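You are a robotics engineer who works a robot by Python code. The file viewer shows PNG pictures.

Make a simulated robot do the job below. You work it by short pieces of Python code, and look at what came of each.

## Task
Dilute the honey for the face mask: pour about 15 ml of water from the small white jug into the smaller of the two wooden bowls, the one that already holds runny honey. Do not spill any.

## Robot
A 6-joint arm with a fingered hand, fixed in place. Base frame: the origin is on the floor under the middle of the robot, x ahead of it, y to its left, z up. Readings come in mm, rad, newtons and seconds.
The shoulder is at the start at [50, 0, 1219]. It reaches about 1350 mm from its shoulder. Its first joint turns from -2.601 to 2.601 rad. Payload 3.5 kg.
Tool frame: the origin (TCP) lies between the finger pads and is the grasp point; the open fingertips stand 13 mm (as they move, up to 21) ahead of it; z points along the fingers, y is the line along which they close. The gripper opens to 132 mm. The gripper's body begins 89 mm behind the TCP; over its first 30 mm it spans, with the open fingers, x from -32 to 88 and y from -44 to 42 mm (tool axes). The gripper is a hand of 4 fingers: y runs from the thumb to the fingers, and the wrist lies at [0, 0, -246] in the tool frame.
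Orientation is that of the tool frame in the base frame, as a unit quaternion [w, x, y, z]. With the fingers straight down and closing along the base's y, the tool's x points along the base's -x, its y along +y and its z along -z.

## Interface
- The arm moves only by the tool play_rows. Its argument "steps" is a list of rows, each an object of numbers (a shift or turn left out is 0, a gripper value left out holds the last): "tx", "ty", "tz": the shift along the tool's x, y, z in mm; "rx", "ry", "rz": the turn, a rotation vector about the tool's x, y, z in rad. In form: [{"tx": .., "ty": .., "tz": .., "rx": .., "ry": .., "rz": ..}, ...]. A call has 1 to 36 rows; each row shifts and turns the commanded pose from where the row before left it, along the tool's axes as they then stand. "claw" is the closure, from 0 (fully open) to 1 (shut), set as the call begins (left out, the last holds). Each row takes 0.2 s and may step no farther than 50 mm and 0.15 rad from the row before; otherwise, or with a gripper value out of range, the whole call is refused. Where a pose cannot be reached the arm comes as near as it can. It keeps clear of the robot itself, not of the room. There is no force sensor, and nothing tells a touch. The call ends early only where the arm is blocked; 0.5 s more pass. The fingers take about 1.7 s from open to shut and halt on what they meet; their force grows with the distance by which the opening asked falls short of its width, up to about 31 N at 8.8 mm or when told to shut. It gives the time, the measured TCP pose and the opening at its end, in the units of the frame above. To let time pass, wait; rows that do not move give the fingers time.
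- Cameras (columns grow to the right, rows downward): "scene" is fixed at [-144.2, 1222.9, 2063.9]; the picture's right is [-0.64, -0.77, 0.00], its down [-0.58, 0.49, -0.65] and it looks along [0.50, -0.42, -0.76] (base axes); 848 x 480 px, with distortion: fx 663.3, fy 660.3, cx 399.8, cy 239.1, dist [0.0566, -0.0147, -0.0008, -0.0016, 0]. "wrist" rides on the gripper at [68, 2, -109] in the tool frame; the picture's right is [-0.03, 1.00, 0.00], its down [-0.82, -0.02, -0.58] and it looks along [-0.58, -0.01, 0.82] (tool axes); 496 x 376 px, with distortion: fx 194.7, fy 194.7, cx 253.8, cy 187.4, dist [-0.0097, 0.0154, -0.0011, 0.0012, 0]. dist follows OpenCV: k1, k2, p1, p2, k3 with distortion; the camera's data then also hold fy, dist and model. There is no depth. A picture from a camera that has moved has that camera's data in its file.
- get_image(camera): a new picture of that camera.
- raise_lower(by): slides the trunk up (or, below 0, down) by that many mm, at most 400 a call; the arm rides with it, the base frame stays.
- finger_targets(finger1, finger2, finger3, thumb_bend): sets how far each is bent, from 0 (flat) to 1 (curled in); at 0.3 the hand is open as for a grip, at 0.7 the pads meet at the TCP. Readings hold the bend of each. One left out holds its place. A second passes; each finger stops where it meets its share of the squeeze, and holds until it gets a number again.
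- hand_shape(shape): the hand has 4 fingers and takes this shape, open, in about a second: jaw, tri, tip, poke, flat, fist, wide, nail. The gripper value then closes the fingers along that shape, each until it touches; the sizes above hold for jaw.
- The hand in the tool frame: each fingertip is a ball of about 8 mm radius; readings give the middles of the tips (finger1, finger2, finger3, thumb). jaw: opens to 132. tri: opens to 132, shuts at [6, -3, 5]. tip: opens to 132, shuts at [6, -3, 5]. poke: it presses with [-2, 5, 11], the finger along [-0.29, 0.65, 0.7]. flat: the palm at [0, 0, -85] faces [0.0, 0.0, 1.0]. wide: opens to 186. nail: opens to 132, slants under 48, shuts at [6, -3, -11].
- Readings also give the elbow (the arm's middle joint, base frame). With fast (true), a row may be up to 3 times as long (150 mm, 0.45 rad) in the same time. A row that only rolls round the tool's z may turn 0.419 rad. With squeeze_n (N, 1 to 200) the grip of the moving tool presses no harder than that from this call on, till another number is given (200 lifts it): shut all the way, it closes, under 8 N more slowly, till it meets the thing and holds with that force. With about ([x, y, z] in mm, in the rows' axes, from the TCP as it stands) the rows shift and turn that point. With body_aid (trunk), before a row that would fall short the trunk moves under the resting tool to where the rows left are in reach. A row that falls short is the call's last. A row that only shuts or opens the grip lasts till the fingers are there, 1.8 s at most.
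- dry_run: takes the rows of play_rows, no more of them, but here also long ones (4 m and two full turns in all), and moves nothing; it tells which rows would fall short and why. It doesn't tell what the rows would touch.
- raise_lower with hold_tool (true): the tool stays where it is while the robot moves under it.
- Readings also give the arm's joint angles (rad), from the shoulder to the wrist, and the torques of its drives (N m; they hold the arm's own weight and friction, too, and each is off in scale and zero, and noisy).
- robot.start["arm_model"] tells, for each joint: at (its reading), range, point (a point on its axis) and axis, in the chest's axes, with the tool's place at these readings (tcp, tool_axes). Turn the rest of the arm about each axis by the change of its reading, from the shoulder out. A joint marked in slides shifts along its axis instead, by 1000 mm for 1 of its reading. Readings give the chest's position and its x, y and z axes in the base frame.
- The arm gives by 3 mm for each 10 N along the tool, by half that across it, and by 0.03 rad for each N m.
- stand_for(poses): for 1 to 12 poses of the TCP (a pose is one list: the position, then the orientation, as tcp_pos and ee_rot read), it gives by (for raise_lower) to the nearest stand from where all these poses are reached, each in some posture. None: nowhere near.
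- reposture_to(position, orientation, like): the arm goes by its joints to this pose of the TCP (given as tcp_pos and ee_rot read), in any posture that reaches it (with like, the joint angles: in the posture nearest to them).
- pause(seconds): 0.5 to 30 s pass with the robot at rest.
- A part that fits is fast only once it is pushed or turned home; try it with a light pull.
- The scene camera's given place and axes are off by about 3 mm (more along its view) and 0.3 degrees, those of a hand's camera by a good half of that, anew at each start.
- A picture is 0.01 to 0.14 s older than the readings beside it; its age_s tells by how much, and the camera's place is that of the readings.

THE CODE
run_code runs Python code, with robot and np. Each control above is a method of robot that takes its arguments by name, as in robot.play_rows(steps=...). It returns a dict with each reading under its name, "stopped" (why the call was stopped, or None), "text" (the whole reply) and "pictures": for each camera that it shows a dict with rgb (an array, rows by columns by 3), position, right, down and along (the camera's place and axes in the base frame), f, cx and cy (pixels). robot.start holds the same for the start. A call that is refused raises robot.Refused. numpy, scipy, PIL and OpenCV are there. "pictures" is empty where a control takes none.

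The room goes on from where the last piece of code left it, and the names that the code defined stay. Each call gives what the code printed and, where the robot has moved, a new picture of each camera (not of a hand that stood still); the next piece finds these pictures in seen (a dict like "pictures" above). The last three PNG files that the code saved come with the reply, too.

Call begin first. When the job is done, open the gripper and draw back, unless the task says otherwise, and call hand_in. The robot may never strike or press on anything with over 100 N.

Request:
begin()

```text
The code runs in /workdir/runs/start0.
clock: 0.0
tcp_pos: [965.7, -20.2, 972.4]
ee_rot: [0.0, 0.0, 1.0, 0.0]
gripper_width: 132.0
shape: jaw
bend: [0.3, 0.3, 0.3, 0.3]
fingertips: [[17.4, 74.1, 5.7], [-18.0, 73.2, 4.7], [-18.5, -73.5, 5.7], [17.7, -74.3, 5.4]]
joint angles: [0.023, 0.0, 0.201, 0.234, 0.0, -1.571, -1.592]
joint torques: [0.0, 0.03, 0.03, 0.03, -0.01, -0.06, 0.01]
elbow: [865.9, -20.3, 1217.0]
trunk travel left (down, up): [-884.0, 86.0]
chest position: [0.0, -0.8, 1219.8]
chest axes: [[1.0, 0.0, 0.0], [0.0, 1.0, 0.0], [0.0, 0.0, 1.0]]
at 0 s; pictures: scene, wrist
```

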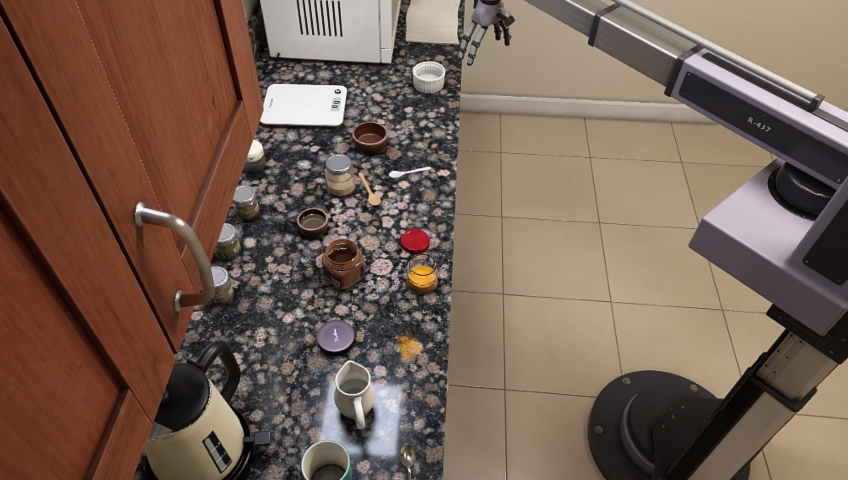

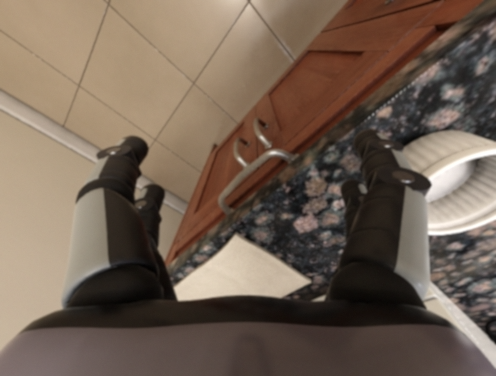

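```python
import json, cv2
from PIL import Image
s=robot.start
for k,v in s.items():
    if k!='pictures': print(k, v)
for c,p in s['pictures'].items():
    print(c,{k:v for k,v in p.items() if k!='rgb'})
im=s['pictures']['scene']['rgb']
Image.fromarray(im).resize((1696,960),Image.LANCZOS).save('scene0.png')
Image.fromarray(im[300:480,270:450]).resize((1080,1080),Image.LANCZOS).save('jug0.png')
Image.fromarray(im[100:310,270:460]).resize((950,1050),Image.LANCZOS).save('bowl0.png')
```

```text
stopped None
text clock: 0.0
tcp_pos: [965.7, -20.2, 972.4]
ee_rot: [0.0, 0.0, 1.0, 0.0]
gripper_width: 132.0
shape: jaw
bend: [0.3, 0.3, 0.3, 0.3]
fingertips: [[17.4, 74.1, 5.7], [-18.0, 73.2, 4.7], [-18.5, -73.5, 5.7], [17.7, -74.3, 5.4]]
joint angles: [0.023, 0.0, 0.201, 0.234, 0.0, -1.571, -1.592]
joint torques: [0.0, 0.03, 0.03, 0.03, -0.01, -0.06, 0.01]
elbow: [865.9, -20.3, 1217.0]
trunk travel left (down, up): [-884.0, 86.0]
chest position: [0.0, -0.8, 1219.8]
chest axes: [[1.0, 0.0, 0.0], [0.0, 1.0, 0.0], [0.0, 0.0, 1.0]]
clock 0.0
tcp_pos [965.7, -20.2, 972.4]
ee_rot [0.0, 0.0, 1.0, 0.0]
gripper_width 132.0
shape jaw
bend [0.3, 0.3, 0.3, 0.3]
fingertips [[17.4, 74.1, 5.7], [-18.0, 73.2, 4.7], [-18.5, -73.5, 5.7], [17.7, -74.3, 5.4]]
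joint angles [0.023, 0.0, 0.201, 0.234, 0.0, -1.571, -1.592]
joint torques [0.0, 0.03, 0.03, 0.03, -0.01, -0.06, 0.01]
elbow [865.9, -20.3, 1217.0]
trunk travel left (down, up) [-884.0, 86.0]
chest position [0.0, -0.8, 1219.8]
chest axes [[1.0, 0.0, 0.0], [0.0, 1.0, 0.0], [0.0, 0.0, 1.0]]
arm_model {'at': [0.02182, 0.0, 0.20124, 0.23405, -0.00017, -1.5708, -1.59261], 'range': [[-2.56563, 2.56563], [0.0, 0.0], [0.0, 0.31416], [0.0, 0.31416], [-2.86234, 2.86234], [-2.00713, 2.00713], [-3.00197, 3.00197]], 'point': [[50.0, 0.0, -110.0], [50.0, 0.0, 0.0], [611.2, -12.2, 0.0], [865.1, -17.8, 0.0], [865.1, -17.8, 0.0], [965.1, -20.0, 0.0], [965.1, -20.0, -65.0]], 'axis': [[0.0, 0.0, -1.0], [0.0, 0.0, 0.0], [0.9998, -0.0218, 0.0], [0.9998, -0.0218, 0.0], [0.9998, -0.0218, 0.0], [-0.0218, -0.9998, 0.0001], [0.0, -0.0001, -1.0]], 'slides': [False, False, True, True, False, False, False], 'tcp': [965.1, -20.0, -246.4], 'tool_axes': [[-1.0, 0.0, 0.0], [0.0, 1.0, -0.0001], [0.0, -0.0001, -1.0]]}
scene {'position': array([-144.2, 1222.9, 2063.9]), 'right': array([-0.6406, -0.7679,  0.    ]), 'down': array([-0.5819,  0.4855, -0.6524]), 'along': array([ 0.501 , -0.4179, -0.7579]), 'f': 663.3, 'cx': 399.8, 'cy': 239.1, 'fy': 660.3, 'dist': array([ 0.0566, -0.0147, -0.0008, -0.0016,  0.    ]), 'model': 'radial', 'age_s': 0.094}
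wrist {'position': array([ 896.4,  -19.6, 1082.5]), 'right': array([2.480e-02, 9.997e-01, 2.000e-04]), 'down': array([ 0.8164, -0.0204,  0.5771]), 'along': array([ 0.577 , -0.0141, -0.8166]), 'f': 194.7, 'cx': 253.8, 'cy': 187.4, 'fy': 194.7, 'dist': array([-0.0097,  0.0154, -0.0011,  0.0012,  0.    ]), 'model': 'radial', 'age_s': 0.045}
at 0 s; pictures: scene0.png, jug0.png, bowl0.png
```

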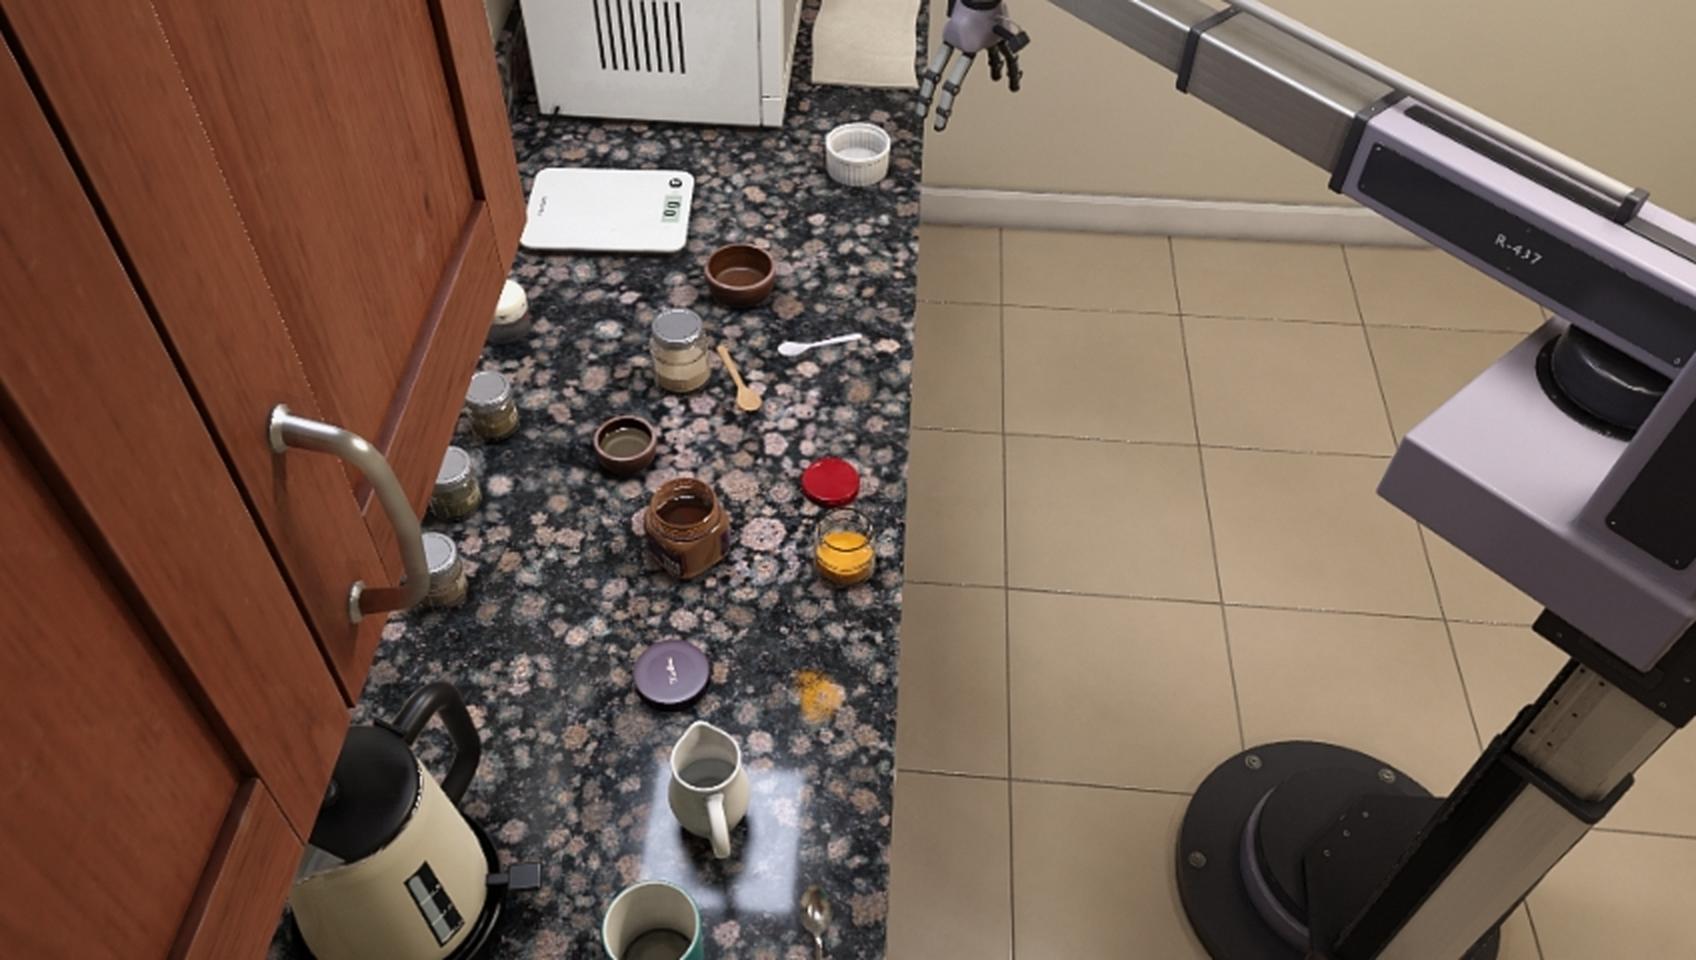

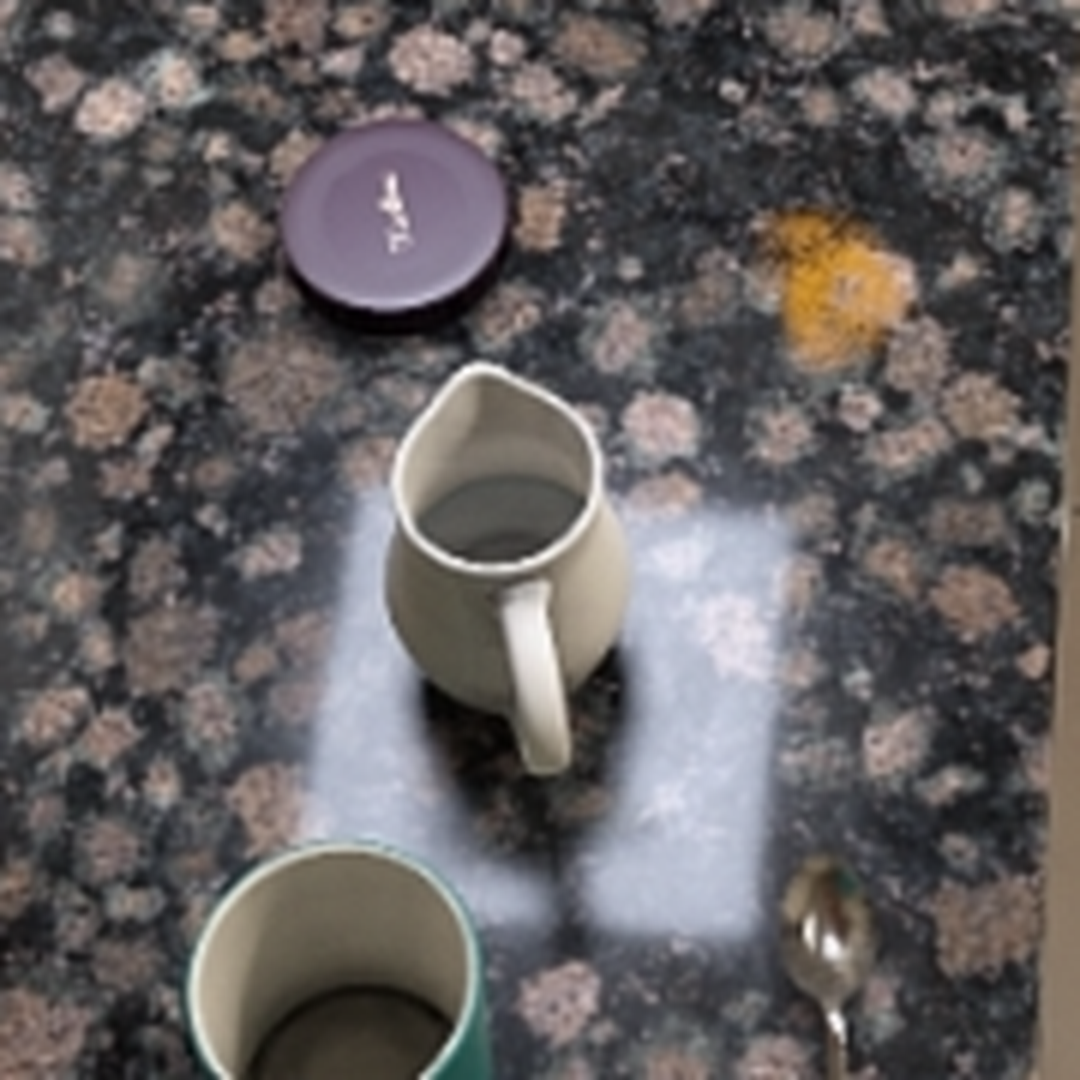

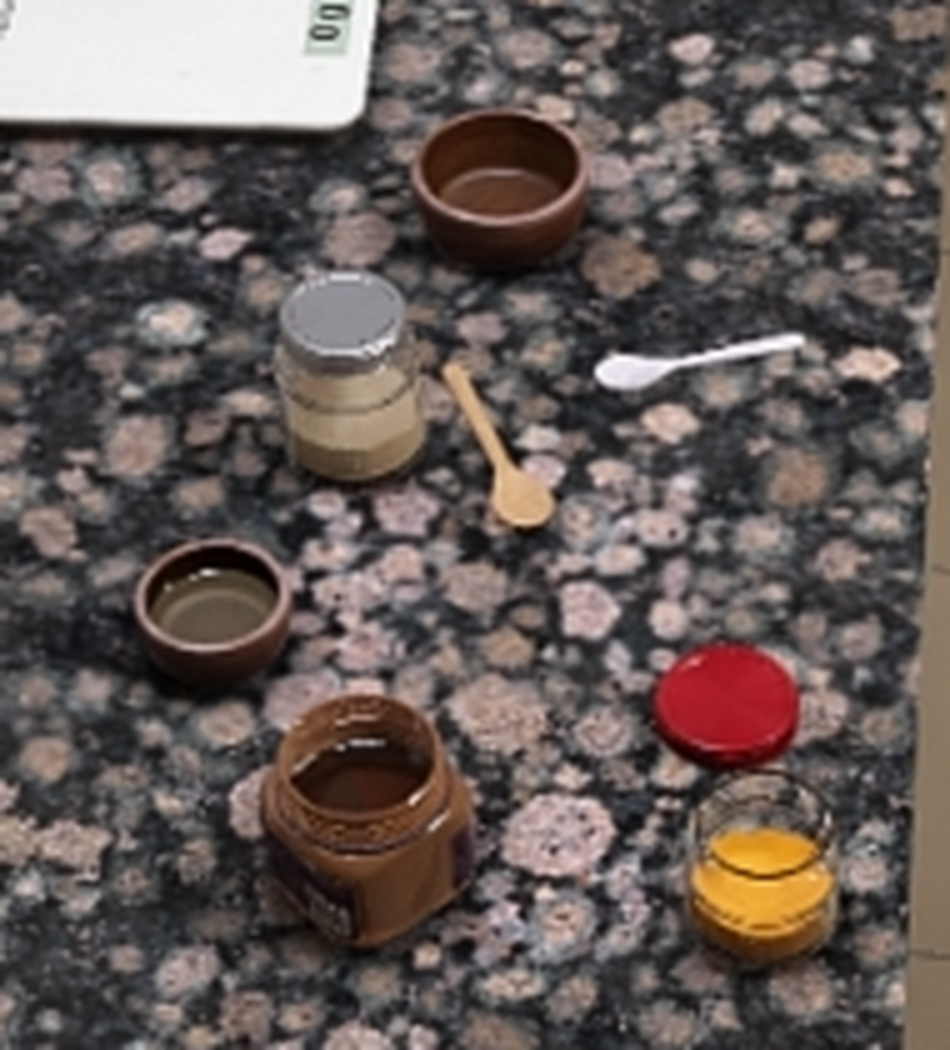

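```python
from scipy.spatial.transform import Rotation as Rot
def Kof(p): return np.array([[p['f'],0,p['cx']],[0,p.get('fy',p['f']),p['cy']],[0,0,1.]])
def Rof(p):
    R=np.array([p['right'],p['down'],p['along']],float).T
    u,s_,vt=np.linalg.svd(R); return u@vt
def ray(p,uv):
    n=cv2.undistortPoints(np.array([[uv]],float),Kof(p),np.array(p['dist'],float))[0,0]
    d=Rof(p)@np.array([n[0],n[1],1]); return np.array(p['position'],float),d/np.linalg.norm(d)
def onz(p,uv,z):
    o,d=ray(p,uv); return o+d*(z-o[2])/d[2]
def proj(p,P):
    P=np.atleast_2d(np.array(P,float))
    Q=(P-np.array(p['position']))@Rof(p)
    uv,_=cv2.projectPoints(Q,np.zeros(3),np.zeros(3),Kof(p),np.array(p['dist'],float))
    return uv[:,0,:]
def tri(obs):
    A=np.zeros((3,3));b=np.zeros(3);rs=[ray(p,uv) for p,uv in obs]
    for o,d in rs:
        M=np.eye(3)-np.outer(d,d);A+=M;b+=M@o
    X=np.linalg.solve(A,b)
    return X,[np.linalg.norm(np.cross(X-o,d)) for o,d in rs]
S0=s['pictures']['scene'];W0=s['pictures']['wrist']
np.set_printoptions(precision=3,suppress=True)
print(tri([(S0,(458,43.5)),(W0,(236,234))]))
print(tri([(S0,(406,41)),(W0,(311,282))]))
Image.fromarray(W0['rgb']).resize((1488,1128),Image.LANCZOS).save('w0.png')
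for z in (850,900,920):
    print(z)
    for n,uv in dict(jug=(355,405),bowl=(313,228),edge1=(461,90),edge2=(443,470),honey=(344,275),mug=(327,480),scale=(305,105),ram=(429,85)).items():
        print(' ',n,onz(S0,uv,z))
```

```text
(array([1098.979,  -48.246,  913.475]), [np.float64(7.008155548132793), np.float64(7.008155548132693)])
(array([1212.135,   65.5  ,  915.444]), [np.float64(4.593751070258829), np.float64(4.593751070259294)])
850
  jug [380.637 900.415 850.   ]
  bowl [821.88 693.52 850.  ]
  edge1 [993.969  35.311 850.   ]
  edge2 [172.699 854.333 850.   ]
  honey [656.384 722.55  850.   ]
  mug [ 295.163 1029.265  850.   ]
  scale [1232.23  433.88  850.  ]
  ram [1073.71    92.263  850.   ]
900
  jug [359.019 913.698 900.   ]
  bowl [782.088 715.325 900.   ]
  edge1 [947.089  84.227 900.   ]
  edge2 [159.646 869.514 900.   ]
  honey [623.408 743.159 900.   ]
  mug [ 277.066 1037.24   900.   ]
  scale [1175.535  466.38   900.   ]
  ram [1023.545  138.834  900.   ]
920
  jug [350.372 919.011 920.   ]
  bowl [766.171 724.047 920.   ]
  edge1 [928.336 103.793 920.   ]
  edge2 [154.425 875.587 920.   ]
  honey [610.218 751.403 920.   ]
  mug [ 269.827 1040.431  920.   ]
  scale [1152.857  479.379  920.   ]
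  ram [1003.479  157.462  920.   ]
at 0 s; pictures: w0.png
```

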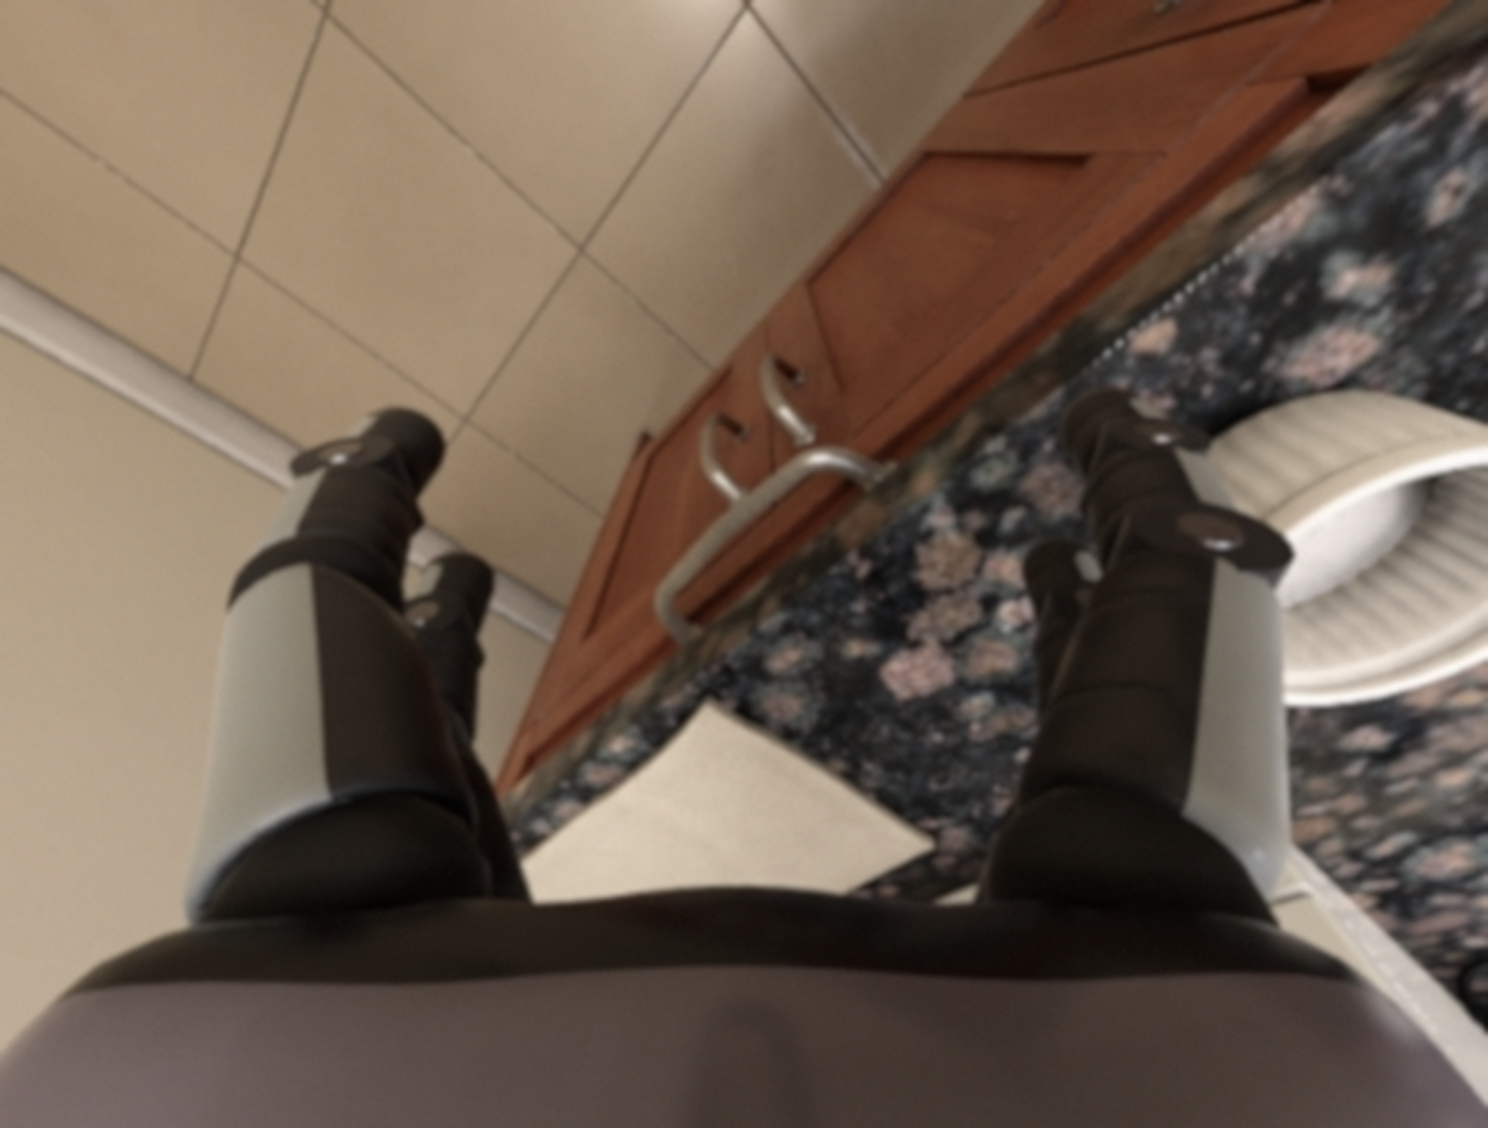

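```python
r2=np.sqrt(.5)
U=np.array([r2,r2,0]);V=np.array([-r2,r2,0]);Z=np.array([0,0,1.])
def uvz(u,v,z): return u*U+v*V+z*Z
def touv(P): P=np.array(P); return np.array([P@U,P@V,P[2]])
def q2R(q): return Rot.from_quat([q[1],q[2],q[3],q[0]]).as_matrix()
def R2q(R):
    q=Rot.from_matrix(R).as_quat(); return [q[3],q[0],q[1],q[2]]
def ori(az,el,roll=0):
    # tool z at base azimuth az (deg), el deg below horizontal; tool x upward for roll 0
    a,e=np.radians([az,el])
    z=np.array([np.cos(a)*np.cos(e),np.sin(a)*np.cos(e),-np.sin(e)])
    x=np.array([np.cos(a)*np.sin(e),np.sin(a)*np.sin(e),np.cos(e)])
    R=np.array([x,np.cross(z,x),z]).T
    return R@Rot.from_rotvec([0,0,np.radians(roll)]).as_matrix()
cmd={'p':np.array(s['tcp_pos']),'R':q2R(s['ee_rot'])}
last={'r':s}
def rows_from(p,R,poses):
    rows=[]
    for p1,R1 in poses:
        t=R.T@(p1-p); w=Rot.from_matrix(R.T@R1).as_rotvec()
        rows.append(dict(tx=float(t[0]),ty=float(t[1]),tz=float(t[2]),rx=float(w[0]),ry=float(w[1]),rz=float(w[2])))
        p,R=p1,R1
    return rows
def interp(p0,R0,p1,R1,mm=25,rad=0.08,smooth=True):
    w=Rot.from_matrix(R0.T@R1).as_rotvec()
    n=max(np.linalg.norm(p1-p0)/mm,np.linalg.norm(w)/rad,1e-3)
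    n=int(np.ceil(n*(1.57 if smooth else 1)))
    out=[]
    for i in range(1,n+1):
        a=i/n
        if smooth: a=(1-np.cos(np.pi*a))/2
        out.append((p0+a*(p1-p0),R0@Rot.from_rotvec(a*w).as_matrix()))
    return out
def report(r):
    last['r']=r
    p=np.array(r['tcp_pos']);R=q2R(r['ee_rot'])
    print('t',r['clock'],'tcp',p,'uvz',touv(p),'err',p-cmd['p'],'rot err deg',np.degrees(Rot.from_matrix(R@cmd['R'].T).as_rotvec()),'w',r['gripper_width'],'stopped',r['stopped'])
    print('   joints',r['joint angles'],'trunk',r['trunk travel left (down, up)'])
def play(poses,verbose=True,**kw):
    r=None
    for i in range(0,len(poses),36):
        ch=poses[i:i+36]
        r=robot.play_rows(steps=rows_from(cmd['p'],cmd['R'],ch),**kw)
        cmd['p'],cmd['R']=ch[-1][0].copy(),ch[-1][1].copy()
        last['r']=r
        if r['stopped'] or np.linalg.norm(np.array(r['tcp_pos'])-cmd['p'])>8:
            print(r['text']); report(r); raise RuntimeError('fell short')
    if verbose: report(r)
    return r
def goto(p,R=None,mm=25,rad=0.08,**kw):
    R=cmd['R'] if R is None else R
    return play(interp(cmd['p'],cmd['R'],np.array(p,float),R,mm,rad),**kw)
def dry(poses):
    r=robot.dry_run(steps=rows_from(cmd['p'],cmd['R'],poses)); print(r['text']); return r
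dry([(cmd['p']+[0,0,80],cmd['R'])])
dry([(cmd['p']+[-100,0,0],cmd['R']),(cmd['p']+[-100,0,-200],cmd['R'])])
for z in (1350,1400,1450,1500):
    print(z,touv(onz(S0,(263,100),z)),touv(onz(S0,(177,350),z)))
for n,uv,z in [('jug',(353,378),1005),('mug',(326,464),1000),('bowl',(312,220),940),('honey',(342,253),985),('jar',(339,164),980),('turm',(422,266),965),('kettlehandle',(228,350),1080),('scale',(305,105),920)]:
    print(n,touv(onz(S0,uv,z)))
```

```text
would fall short: row 1 (row 1: the arm can't take that pose from this posture; short by 80.0 mm and 0.0 rad; no clear posture reaches the last pose from here; with body_aid the robot looks for a place from which the rows are in reach)
fingertips at the last pose, as now bent (base frame): [[947.0, 54.0, 1048.0], [983.0, 54.0, 1048.0], [983.0, -94.0, 1048.0], [947.0, -94.0, 1048.0]]
would fall short: row 2 (row 2: the arm can't take that pose from this posture; short by 200.0 mm and 0.0 rad; the last pose is in reach with the trunk moved by -200.0 mm; with body_aid the robot looks for a place from which the rows are in reach)
fingertips at the last pose, as now bent (base frame): [[847.0, 54.0, 768.0], [883.0, 54.0, 768.0], [883.0, -94.0, 768.0], [847.0, -94.0, 768.0]]
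1350 [1081.199   59.613 1350.   ] [1074.907  559.737 1350.   ]
1400 [1058.896  123.142 1400.   ] [1053.044  588.239 1400.   ]
1450 [1036.593  186.672 1450.   ] [1031.182  616.74  1450.   ]
1500 [1014.29   250.201 1500.   ] [1009.32   645.242 1500.   ]
jug [ 898.188  392.677 1005.   ]
mug [ 920.964  548.814 1000.   ]
bowl [1055.225  -36.497  940.   ]
honey [964.136  91.316 985.   ]
jar [1012.553 -186.033  980.   ]
turm [794.452  95.331 965.   ]
kettlehandle [1107.44   398.621 1080.   ]
scale [1154.166 -476.221  920.   ]
at 0 s; pictures: scene, wrist
```

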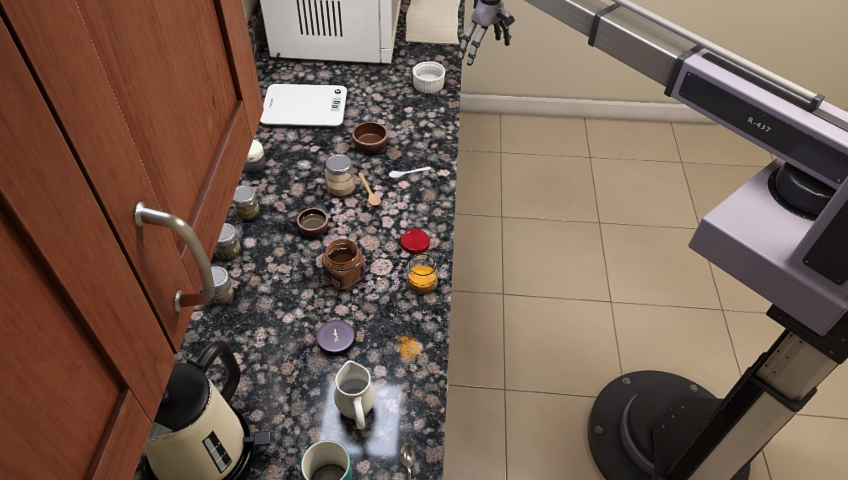

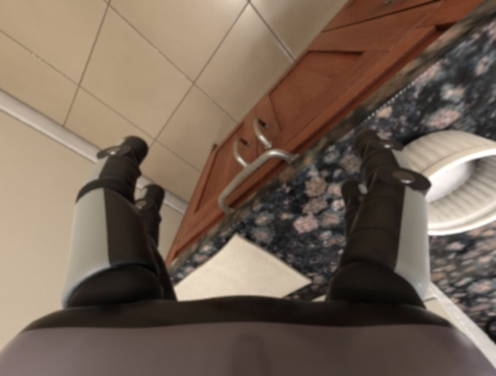

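```python
for dz in (3,10,20,30,50,-10,-30,-50):
    print(dz); dry([(cmd['p']+[0,0,dz],cmd['R'])])
```

```text
3
would fall short: row 1 (row 1: the arm can't take that pose from this posture; short by 3.0 mm and 0.0 rad; no clear posture reaches the last pose from here; with body_aid the robot looks for a place from which the rows are in reach)
fingertips at the last pose, as now bent (base frame): [[947.0, 54.0, 971.0], [983.0, 54.0, 971.0], [983.0, -94.0, 971.0], [947.0, -94.0, 971.0]]
10
would fall short: row 1 (row 1: the arm can't take that pose from this posture; short by 10.0 mm and 0.0 rad; no clear posture reaches the last pose from here; with body_aid the robot looks for a place from which the rows are in reach)
fingertips at the last pose, as now bent (base frame): [[947.0, 54.0, 978.0], [983.0, 54.0, 978.0], [983.0, -94.0, 978.0], [947.0, -94.0, 978.0]]
20
would fall short: row 1 (row 1: the arm can't take that pose from this posture; short by 20.0 mm and 0.0 rad; no clear posture reaches the last pose from here; with body_aid the robot looks for a place from which the rows are in reach)
fingertips at the last pose, as now bent (base frame): [[947.0, 54.0, 988.0], [983.0, 54.0, 988.0], [983.0, -94.0, 988.0], [947.0, -94.0, 988.0]]
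30
would fall short: row 1 (row 1: the arm can't take that pose from this posture; short by 30.0 mm and 0.0 rad; no clear posture reaches the last pose from here; with body_aid the robot looks for a place from which the rows are in reach)
fingertips at the last pose, as now bent (base frame): [[947.0, 54.0, 998.0], [983.0, 54.0, 998.0], [983.0, -94.0, 998.0], [947.0, -94.0, 998.0]]
50
would fall short: row 1 (row 1: the arm can't take that pose from this posture; short by 50.0 mm and 0.0 rad; the last pose is in reach with the trunk moved by 50.0 mm; with body_aid the robot looks for a place from which the rows are in reach)
fingertips at the last pose, as now bent (base frame): [[947.0, 54.0, 1018.0], [983.0, 54.0, 1018.0], [983.0, -94.0, 1018.0], [947.0, -94.0, 1018.0]]
-10
would fall short: row 1 (row 1: the arm can't take that pose from this posture; short by 10.0 mm and 0.0 rad; no clear posture reaches the last pose from here; with body_aid the robot looks for a place from which the rows are in reach)
fingertips at the last pose, as now bent (base frame): [[947.0, 54.0, 958.0], [983.0, 54.0, 958.0], [983.0, -94.0, 958.0], [947.0, -94.0, 958.0]]
-30
would fall short: row 1 (row 1: the arm can't take that pose from this posture; short by 30.0 mm and 0.0 rad; no clear posture reaches the last pose from here; with body_aid the robot looks for a place from which the rows are in reach)
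fingertips at the last pose, as now bent (base frame): [[947.0, 54.0, 938.0], [983.0, 54.0, 938.0], [983.0, -94.0, 938.0], [947.0, -94.0, 938.0]]
-50
would fall short: row 1 (row 1: the arm can't take that pose from this posture; short by 50.0 mm and 0.0 rad; the last pose is in reach with the trunk moved by -50.0 mm; with body_aid the robot looks for a place from which the rows are in reach)
fingertips at the last pose, as now bent (base frame): [[947.0, 54.0, 918.0], [983.0, 54.0, 918.0], [983.0, -94.0, 918.0], [947.0, -94.0, 918.0]]
at 0 s; pictures: scene, wrist
```

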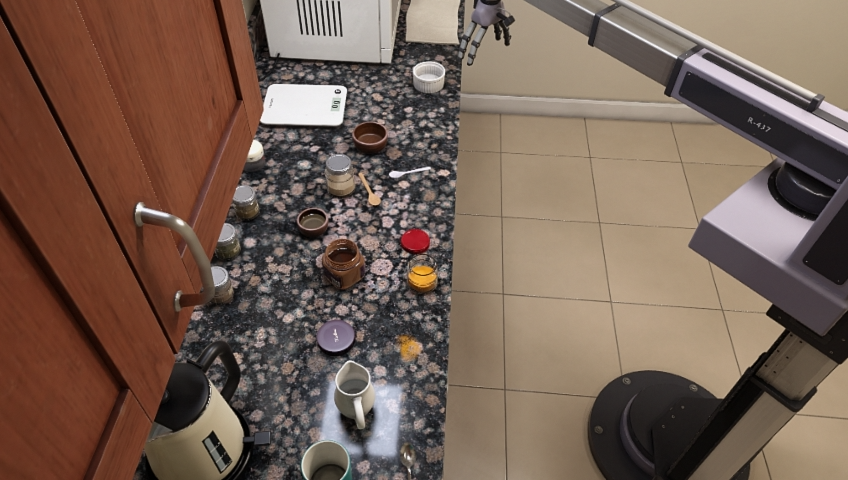

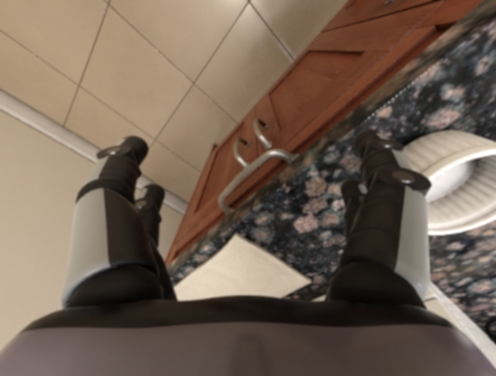

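```python
L=246.4
def rx(a): return Rot.from_rotvec([a,0,0]).as_matrix()
def ry(a): return Rot.from_rotvec([0,a,0]).as_matrix()
def rz(a): return Rot.from_rotvec([0,0,a]).as_matrix()
def wrist_of(p,R): return p-L*R[:,2]
def ik(p,R,like=None):
    w=wrist_of(p,R); az=np.arctan2(w[1],w[0]-50); r=np.hypot(w[0]-50,w[1])
    M=rz(-az)@R; z=M[:,2]; sols=[]
    for sg in (-1,1):
        q6=sg*np.arccos(np.clip(z[0],-1,1))
        q5=np.arctan2(-z[1]*sg,z[2]*sg)
        N=(rx(q5)@ry(-q6)@ry(np.pi/2)).T@M
        q7=(np.arctan2(N[1,0],N[0,0])-np.pi/2+np.pi)%(2*np.pi)-np.pi
        sols.append(np.array([-az,r,w[2],q5,q6,q7]))
    return sols[0]
def fk(q):
    R=rz(-q[0])@rx(q[3])@ry(-q[4])@ry(np.pi/2)@rz(q[5]+np.pi/2)
    w=np.array([50+q[1]*np.cos(q[0]),-q[1]*np.sin(q[0]),q[2]])
    return w+L*R[:,2],R
print(ik(cmd['p'],cmd['R']))
def trunk(by,verbose=True):
    r=robot.raise_lower(by=float(by)); cmd['p']=cmd['p']+[0,0,by]
    last['r']=r
    if verbose: report(r)
    return r
def jpath(q0,q1,mm=30,rad=0.09):
    ps=[fk(q0+(q1-q0)*a) for a in np.linspace(0,1,41)]
    d=max(np.linalg.norm(ps[i+1][0]-ps[i][0]) for i in range(40))*40
    w=max(Rot.from_matrix(ps[i][1].T@ps[i+1][1]).magnitude() for i in range(40))*40
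    n=int(np.ceil(1.57*max(d/mm,w/rad,0.01)))
    return [fk(q0+(q1-q0)*(1-np.cos(np.pi*i/n))/2) for i in range(1,n+1)]
def jgo(q1,mm=30,rad=0.09,**kw):
    q0=ik(cmd['p'],cmd['R']); q1=np.array(q1,float); q1[2]=q0[2]
    return play(jpath(q0,q1,mm,rad),**kw)
trunk(50)
q=ik(cmd['p'],cmd['R']); q[1]=620
jgo(q,mm=40)
q=np.array([-0.35,560,0,0,-np.radians(40),np.pi/2])
jgo(q,mm=40,rad=0.13)
print(ik(cmd['p'],cmd['R']))
```

```text
[   0.022  915.923 1218.8      0.      -1.571   -1.593]
t 1.2 tcp [ 965.4  -20.2 1023.2] uvz [ 668.357 -696.924 1023.2  ] err [-0.3  0.   0.8] rot err deg [0. 0. 0.] w 132.0 stopped None
   joints [0.021, 0.0, 0.201, 0.234, 0.0, -1.571, -1.592] trunk [-934.0, 36.0]
t 3.9 tcp [ 669.2  -13.3 1022.4] uvz [ 463.791 -482.6   1022.4  ] err [-0.649  0.374  0.   ] rot err deg [ 0.    -0.115  0.   ] w 132.0 stopped None
   joints [0.023, 0.0, 0.054, 0.084, 0.0, -1.569, -1.593] trunk [-934.0, 36.0]
t 12.0 tcp [ 752.   256.5 1110.4] uvz [ 713.117 -350.371 1110.4  ] err [-1.358 -0.246 -0.017] rot err deg [-0.022  0.356  0.31 ] w 132.0 stopped None
   joints [-0.349, 0.0, 0.026, 0.054, 0.005, -0.703, 1.564] trunk [-934.0, 36.0]
[  -0.35   560.    1268.8     -0.      -0.698    1.571]
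at 12 s; pictures: scene, wrist
```

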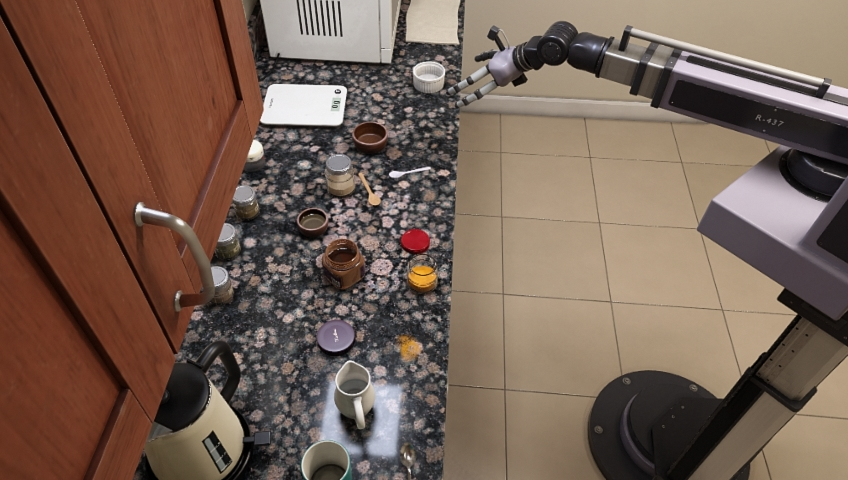

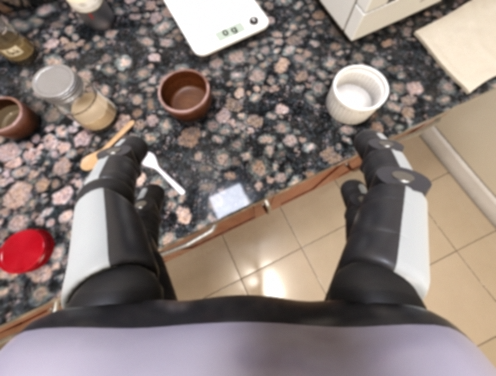

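```python
views={'S0':S0,'W0':W0,'W1':seen['wrist'],'S1':seen['scene']}
def snap(name,cam='wrist',scale=2,save=True):
    r=robot.get_image(camera=cam); p=r['pictures'][cam]; views[name]=p
    if save: Image.fromarray(p['rgb']).resize((p['rgb'].shape[1]*scale,p['rgb'].shape[0]*scale),Image.LANCZOS).save(name+'.png')
    return p
robot.hand_shape(shape='wide')
jgo([-np.radians(44),760,0,0,-np.radians(35),np.pi/2],mm=40)
snap('W2')
jgo([-np.radians(58),700,0,0,-np.radians(35),np.pi/2],mm=40)
snap('W3')
jgo([-np.radians(71),700,0,0,-np.radians(35),np.pi/2],mm=40)
snap('W4')
```

```text
t 16.9 tcp [ 741.3  667.9 1127.2] uvz [ 996.455  -51.902 1127.2  ] err [-0.589 -0.25  -0.271] rot err deg [-0.196 -0.142 -0.306] w 184.2 stopped None
   joints [-0.77, 0.0, 0.127, 0.152, -0.01, -0.611, 1.58] trunk [-934.0, 36.0]
t 19.3 tcp [ 526.3  763.3 1127.2] uvz [ 911.885  167.584 1127.2  ] err [-1.602 -1.503 -0.271] rot err deg [ 0.118 -0.172 -0.285] w 184.2 stopped None
   joints [-1.014, 0.0, 0.098, 0.12, -0.01, -0.607, 1.58] trunk [-934.0, 36.0]
t 21.5 tcp [ 343.3  853.5 1126.8] uvz [ 846.265  360.766 1126.8  ] err [-0.31   0.794 -0.671] rot err deg [ 0.08   0.229 -0.159] w 184.2 stopped None
   joints [-1.241, 0.0, 0.099, 0.12, 0.0, -0.611, 1.578] trunk [-934.0, 36.0]
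at 22 s; pictures: scene, wrist, W2.png, W3.png, W4.png
```

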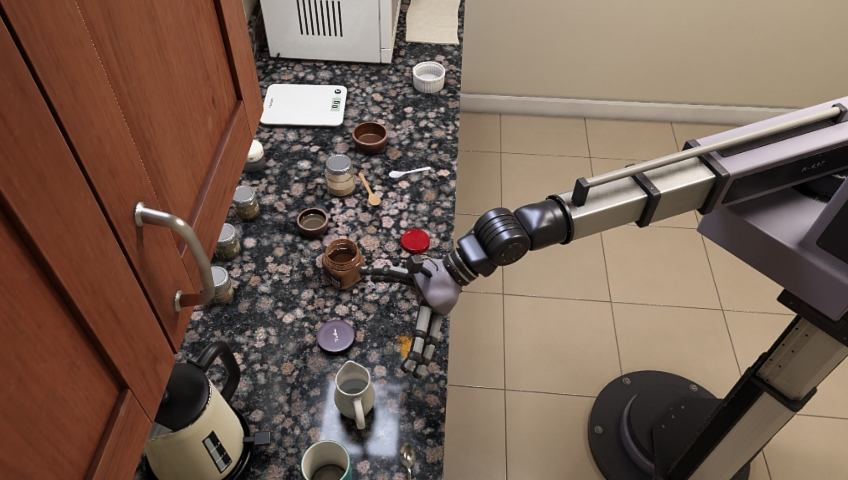

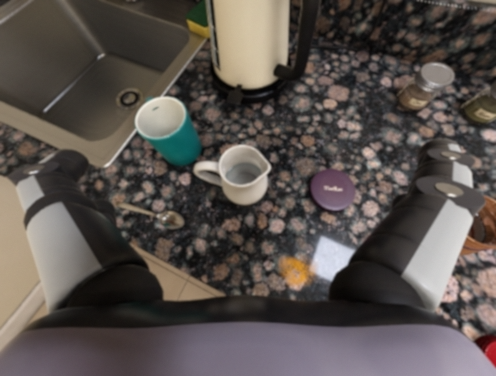

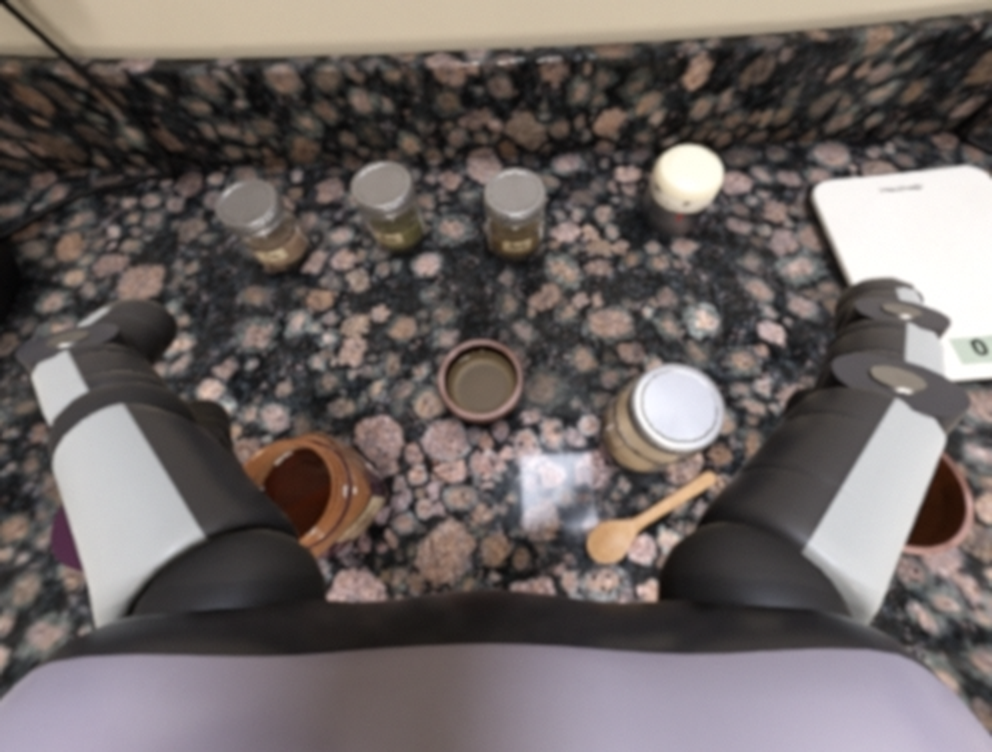

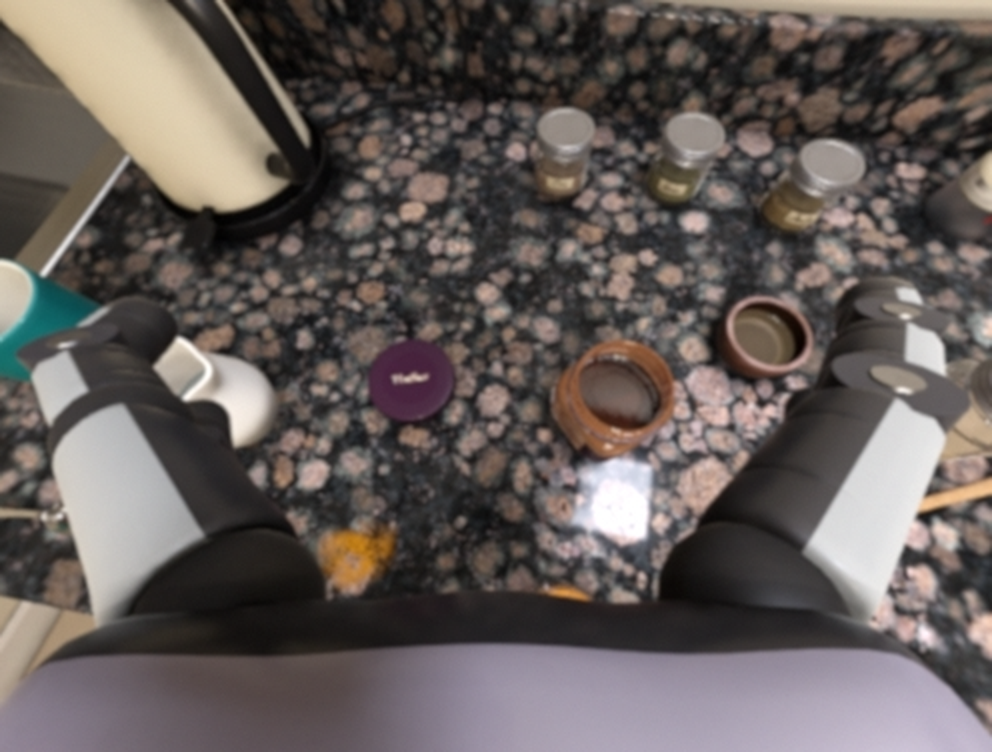

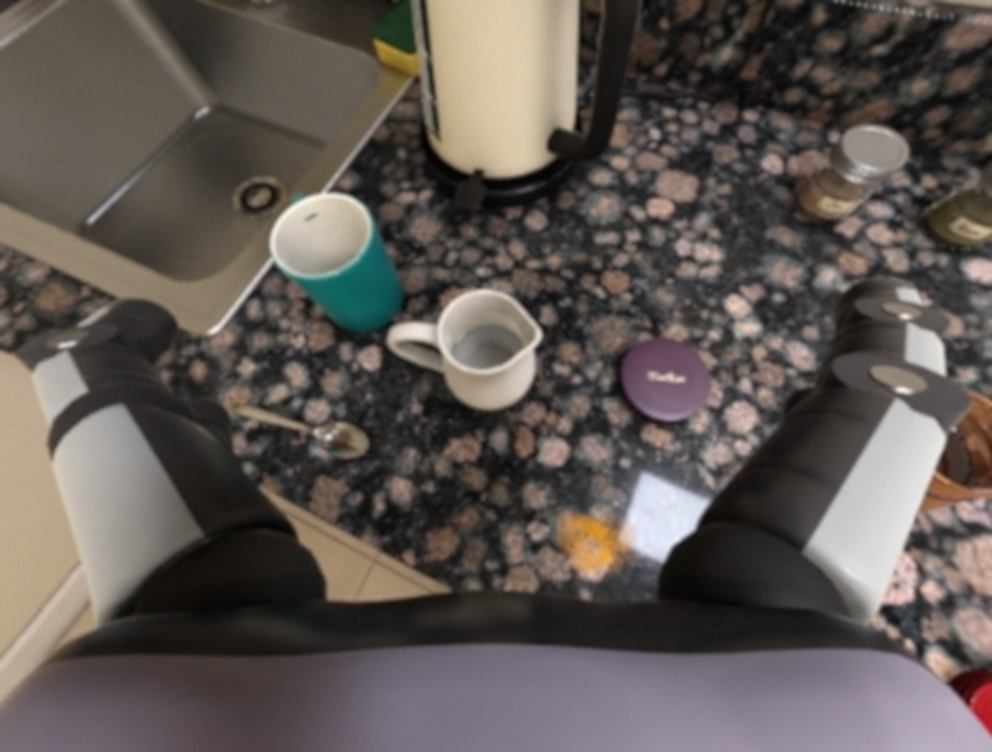

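```python
def h2(u,v,k=2): return ((u+.5)/k-.5,(v+.5)/k-.5)
def T(*obs):
    X,e=tri([(views[n],uv) for n,uv in obs]); return touv(X),np.round(e,1)
print('jug rim',T(('S0',h2(706,766)),('W4',h2(485,331))))
print('spout',T(('S0',h2(700,722)),('W4',h2(542,335))))
print('mug rim',T(('S0',h2(652,928)),('W4',h2(322,234))))
print('bowl rim',T(('S0',h2(626,440)),('W2',h2(481,379)),('W3',h2(769,334))))
print('honey rim',T(('S0',h2(685,506)),('W3',h2(622,387))))
print('jar lid',T(('S0',h2(678,327)),('W2',h2(678,408))))
print('purple',T(('S0',h2(672,671)),('W3',h2(411,380)),('W4',h2(665,378))))
def ortho(p,z,u0,u1,v0,v1,res=1.0):
    us=np.arange(u1,u0,-res);vs=np.arange(v1,v0,-res)
    P=us[:,None,None]*U+vs[None,:,None]*V+z*Z
    uv=proj(p,P.reshape(-1,3)).reshape(len(us),len(vs),2).astype(np.float32)
    return cv2.remap(p['rgb'],uv[...,0],uv[...,1],cv2.INTER_CUBIC)
def g(a): return cv2.cvtColor(a,cv2.COLOR_RGB2GRAY).astype(np.float32)
for a,b,box in [('W3','W4',(1000,1180,180,300)),('W2','W3',(1100,1190,-20,150)),('S0','W4',(980,1080,180,400)),('S0','W2',(1100,1170,-200,100)),('S0','W3',(1020,1140,100,320))]:
    best=[]
    for z in np.arange(885,925,1.):
        A=g(ortho(views[a],z,*box));B=g(ortho(views[b],z,*box))
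        best.append((np.corrcoef(A.ravel(),B.ravel())[0,1],z))
    c,z=max(best)
    A=g(ortho(views[a],z,*box));B=g(ortho(views[b],z,*box))
    print(a,b,c,z,cv2.phaseCorrelate(A,B,cv2.createHanningWindow(A.shape[::-1],cv2.CV_32F)))
```

```text
jug rim (array([ 896.778,  404.774, 1010.233]), array([0.1, 0.1]))
spout (array([ 906.292,  367.139, 1019.409]), array([0.7, 0.7]))
mug rim (array([ 919.405,  552.738, 1010.511]), array([0.5, 0.5]))
bowl rim (array([1050.259,  -28.166,  946.668]), array([2.7, 0.1, 2.8]))
honey rim (array([960.366,  99.067, 994.165]), array([1.7, 1.7]))
jar lid (array([1004.771, -154.911, 1011.171]), array([1.5, 1.5]))
purple (array([952.945, 265.162, 932.404]), array([3.4, 1.6, 3.9]))
W3 W4 0.9799511878741979 909.0 ((0.10771387630201446, -0.13033048990199347), 1.1361330809416594)
W2 W3 0.9643929177317602 911.0 ((0.546013059425988, 0.491182611345252), 1.0785760858323838)
S0 W4 0.29831483026376393 919.0 ((-5.299102682126758, 5.379907013561045), 0.9056496743096246)
S0 W2 0.682848056005119 920.0 ((-3.776160639753158, 5.067848638229975), 0.7632388514059562)
S0 W3 0.5807254917288978 919.0 ((-1.9798605752310152, 5.0310376299938255), 0.8340607215033637)
at 22 s; pictures: none, as the robot has not moved
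```

```python
def setz(z,verbose=False):
    d=z-wrist_of(cmd['p'],cmd['R'])[2]
    if abs(d)>0.3: return trunk(d,verbose)
def polar(P): return np.degrees(np.arctan2(P[1],P[0]-50)),np.hypot(P[0]-50,P[1])
J=uvz(897,402,1005); azJ,rJ=polar(J); print(azJ,rJ)
def look(az,rt,el,zt,name,scale=2):
    # TCP at radius rt, height zt, tool sloped el, along the arm
    zw=zt+L*np.sin(np.radians(el)); z0=wrist_of(cmd['p'],cmd['R'])[2]
    if zw>z0: setz(zw)
    jgo([-np.radians(az),rt-L*np.cos(np.radians(el)),0,0,-np.radians(el),np.pi/2],mm=35,verbose=False)
    if zw<z0: setz(zw)
    report(last['r']); robot.pause(seconds=0.5)
    return snap(name,scale=scale)
look(azJ,rJ+30,30,1065,'J1')
look(azJ,rJ-70,15,1040,'J2')
look(azJ,rJ-120,6,975,'J3')
```

```text
71.91153041423152 966.2873352845239
t 24.4 tcp [ 359.1  947.4 1064.7] uvz [ 923.835  415.991 1064.7  ] err [-0.232  0.351 -0.3  ] rot err deg [0.015 0.099 0.006] w 184.2 stopped None
   joints [-1.255, 0.0, 0.141, 0.162, 0.002, -0.524, 1.573] trunk [-853.0, 117.0]
t 28.1 tcp [ 328.9  852.4 1040.8] uvz [ 835.305  370.17  1040.8  ] err [0.616 0.409 0.8  ] rot err deg [-0.081  0.296 -0.053] w 184.2 stopped None
   joints [-1.255, 0.0, 0.079, 0.099, 0.002, -0.264, 1.574] trunk [-769.0, 201.0]
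t 31.3 tcp [313.  804.5 976.6] uvz [790.192 347.543 976.6  ] err [0.24  0.038 1.6  ] rot err deg [-0.042 -0.026 -0.117] w 184.2 stopped None
   joints [-1.255, 0.0, 0.051, 0.07, -0.007, -0.106, 1.578] trunk [-666.0, 304.0]
at 32 s; pictures: scene, wrist, J1.png, J2.png, J3.png
```

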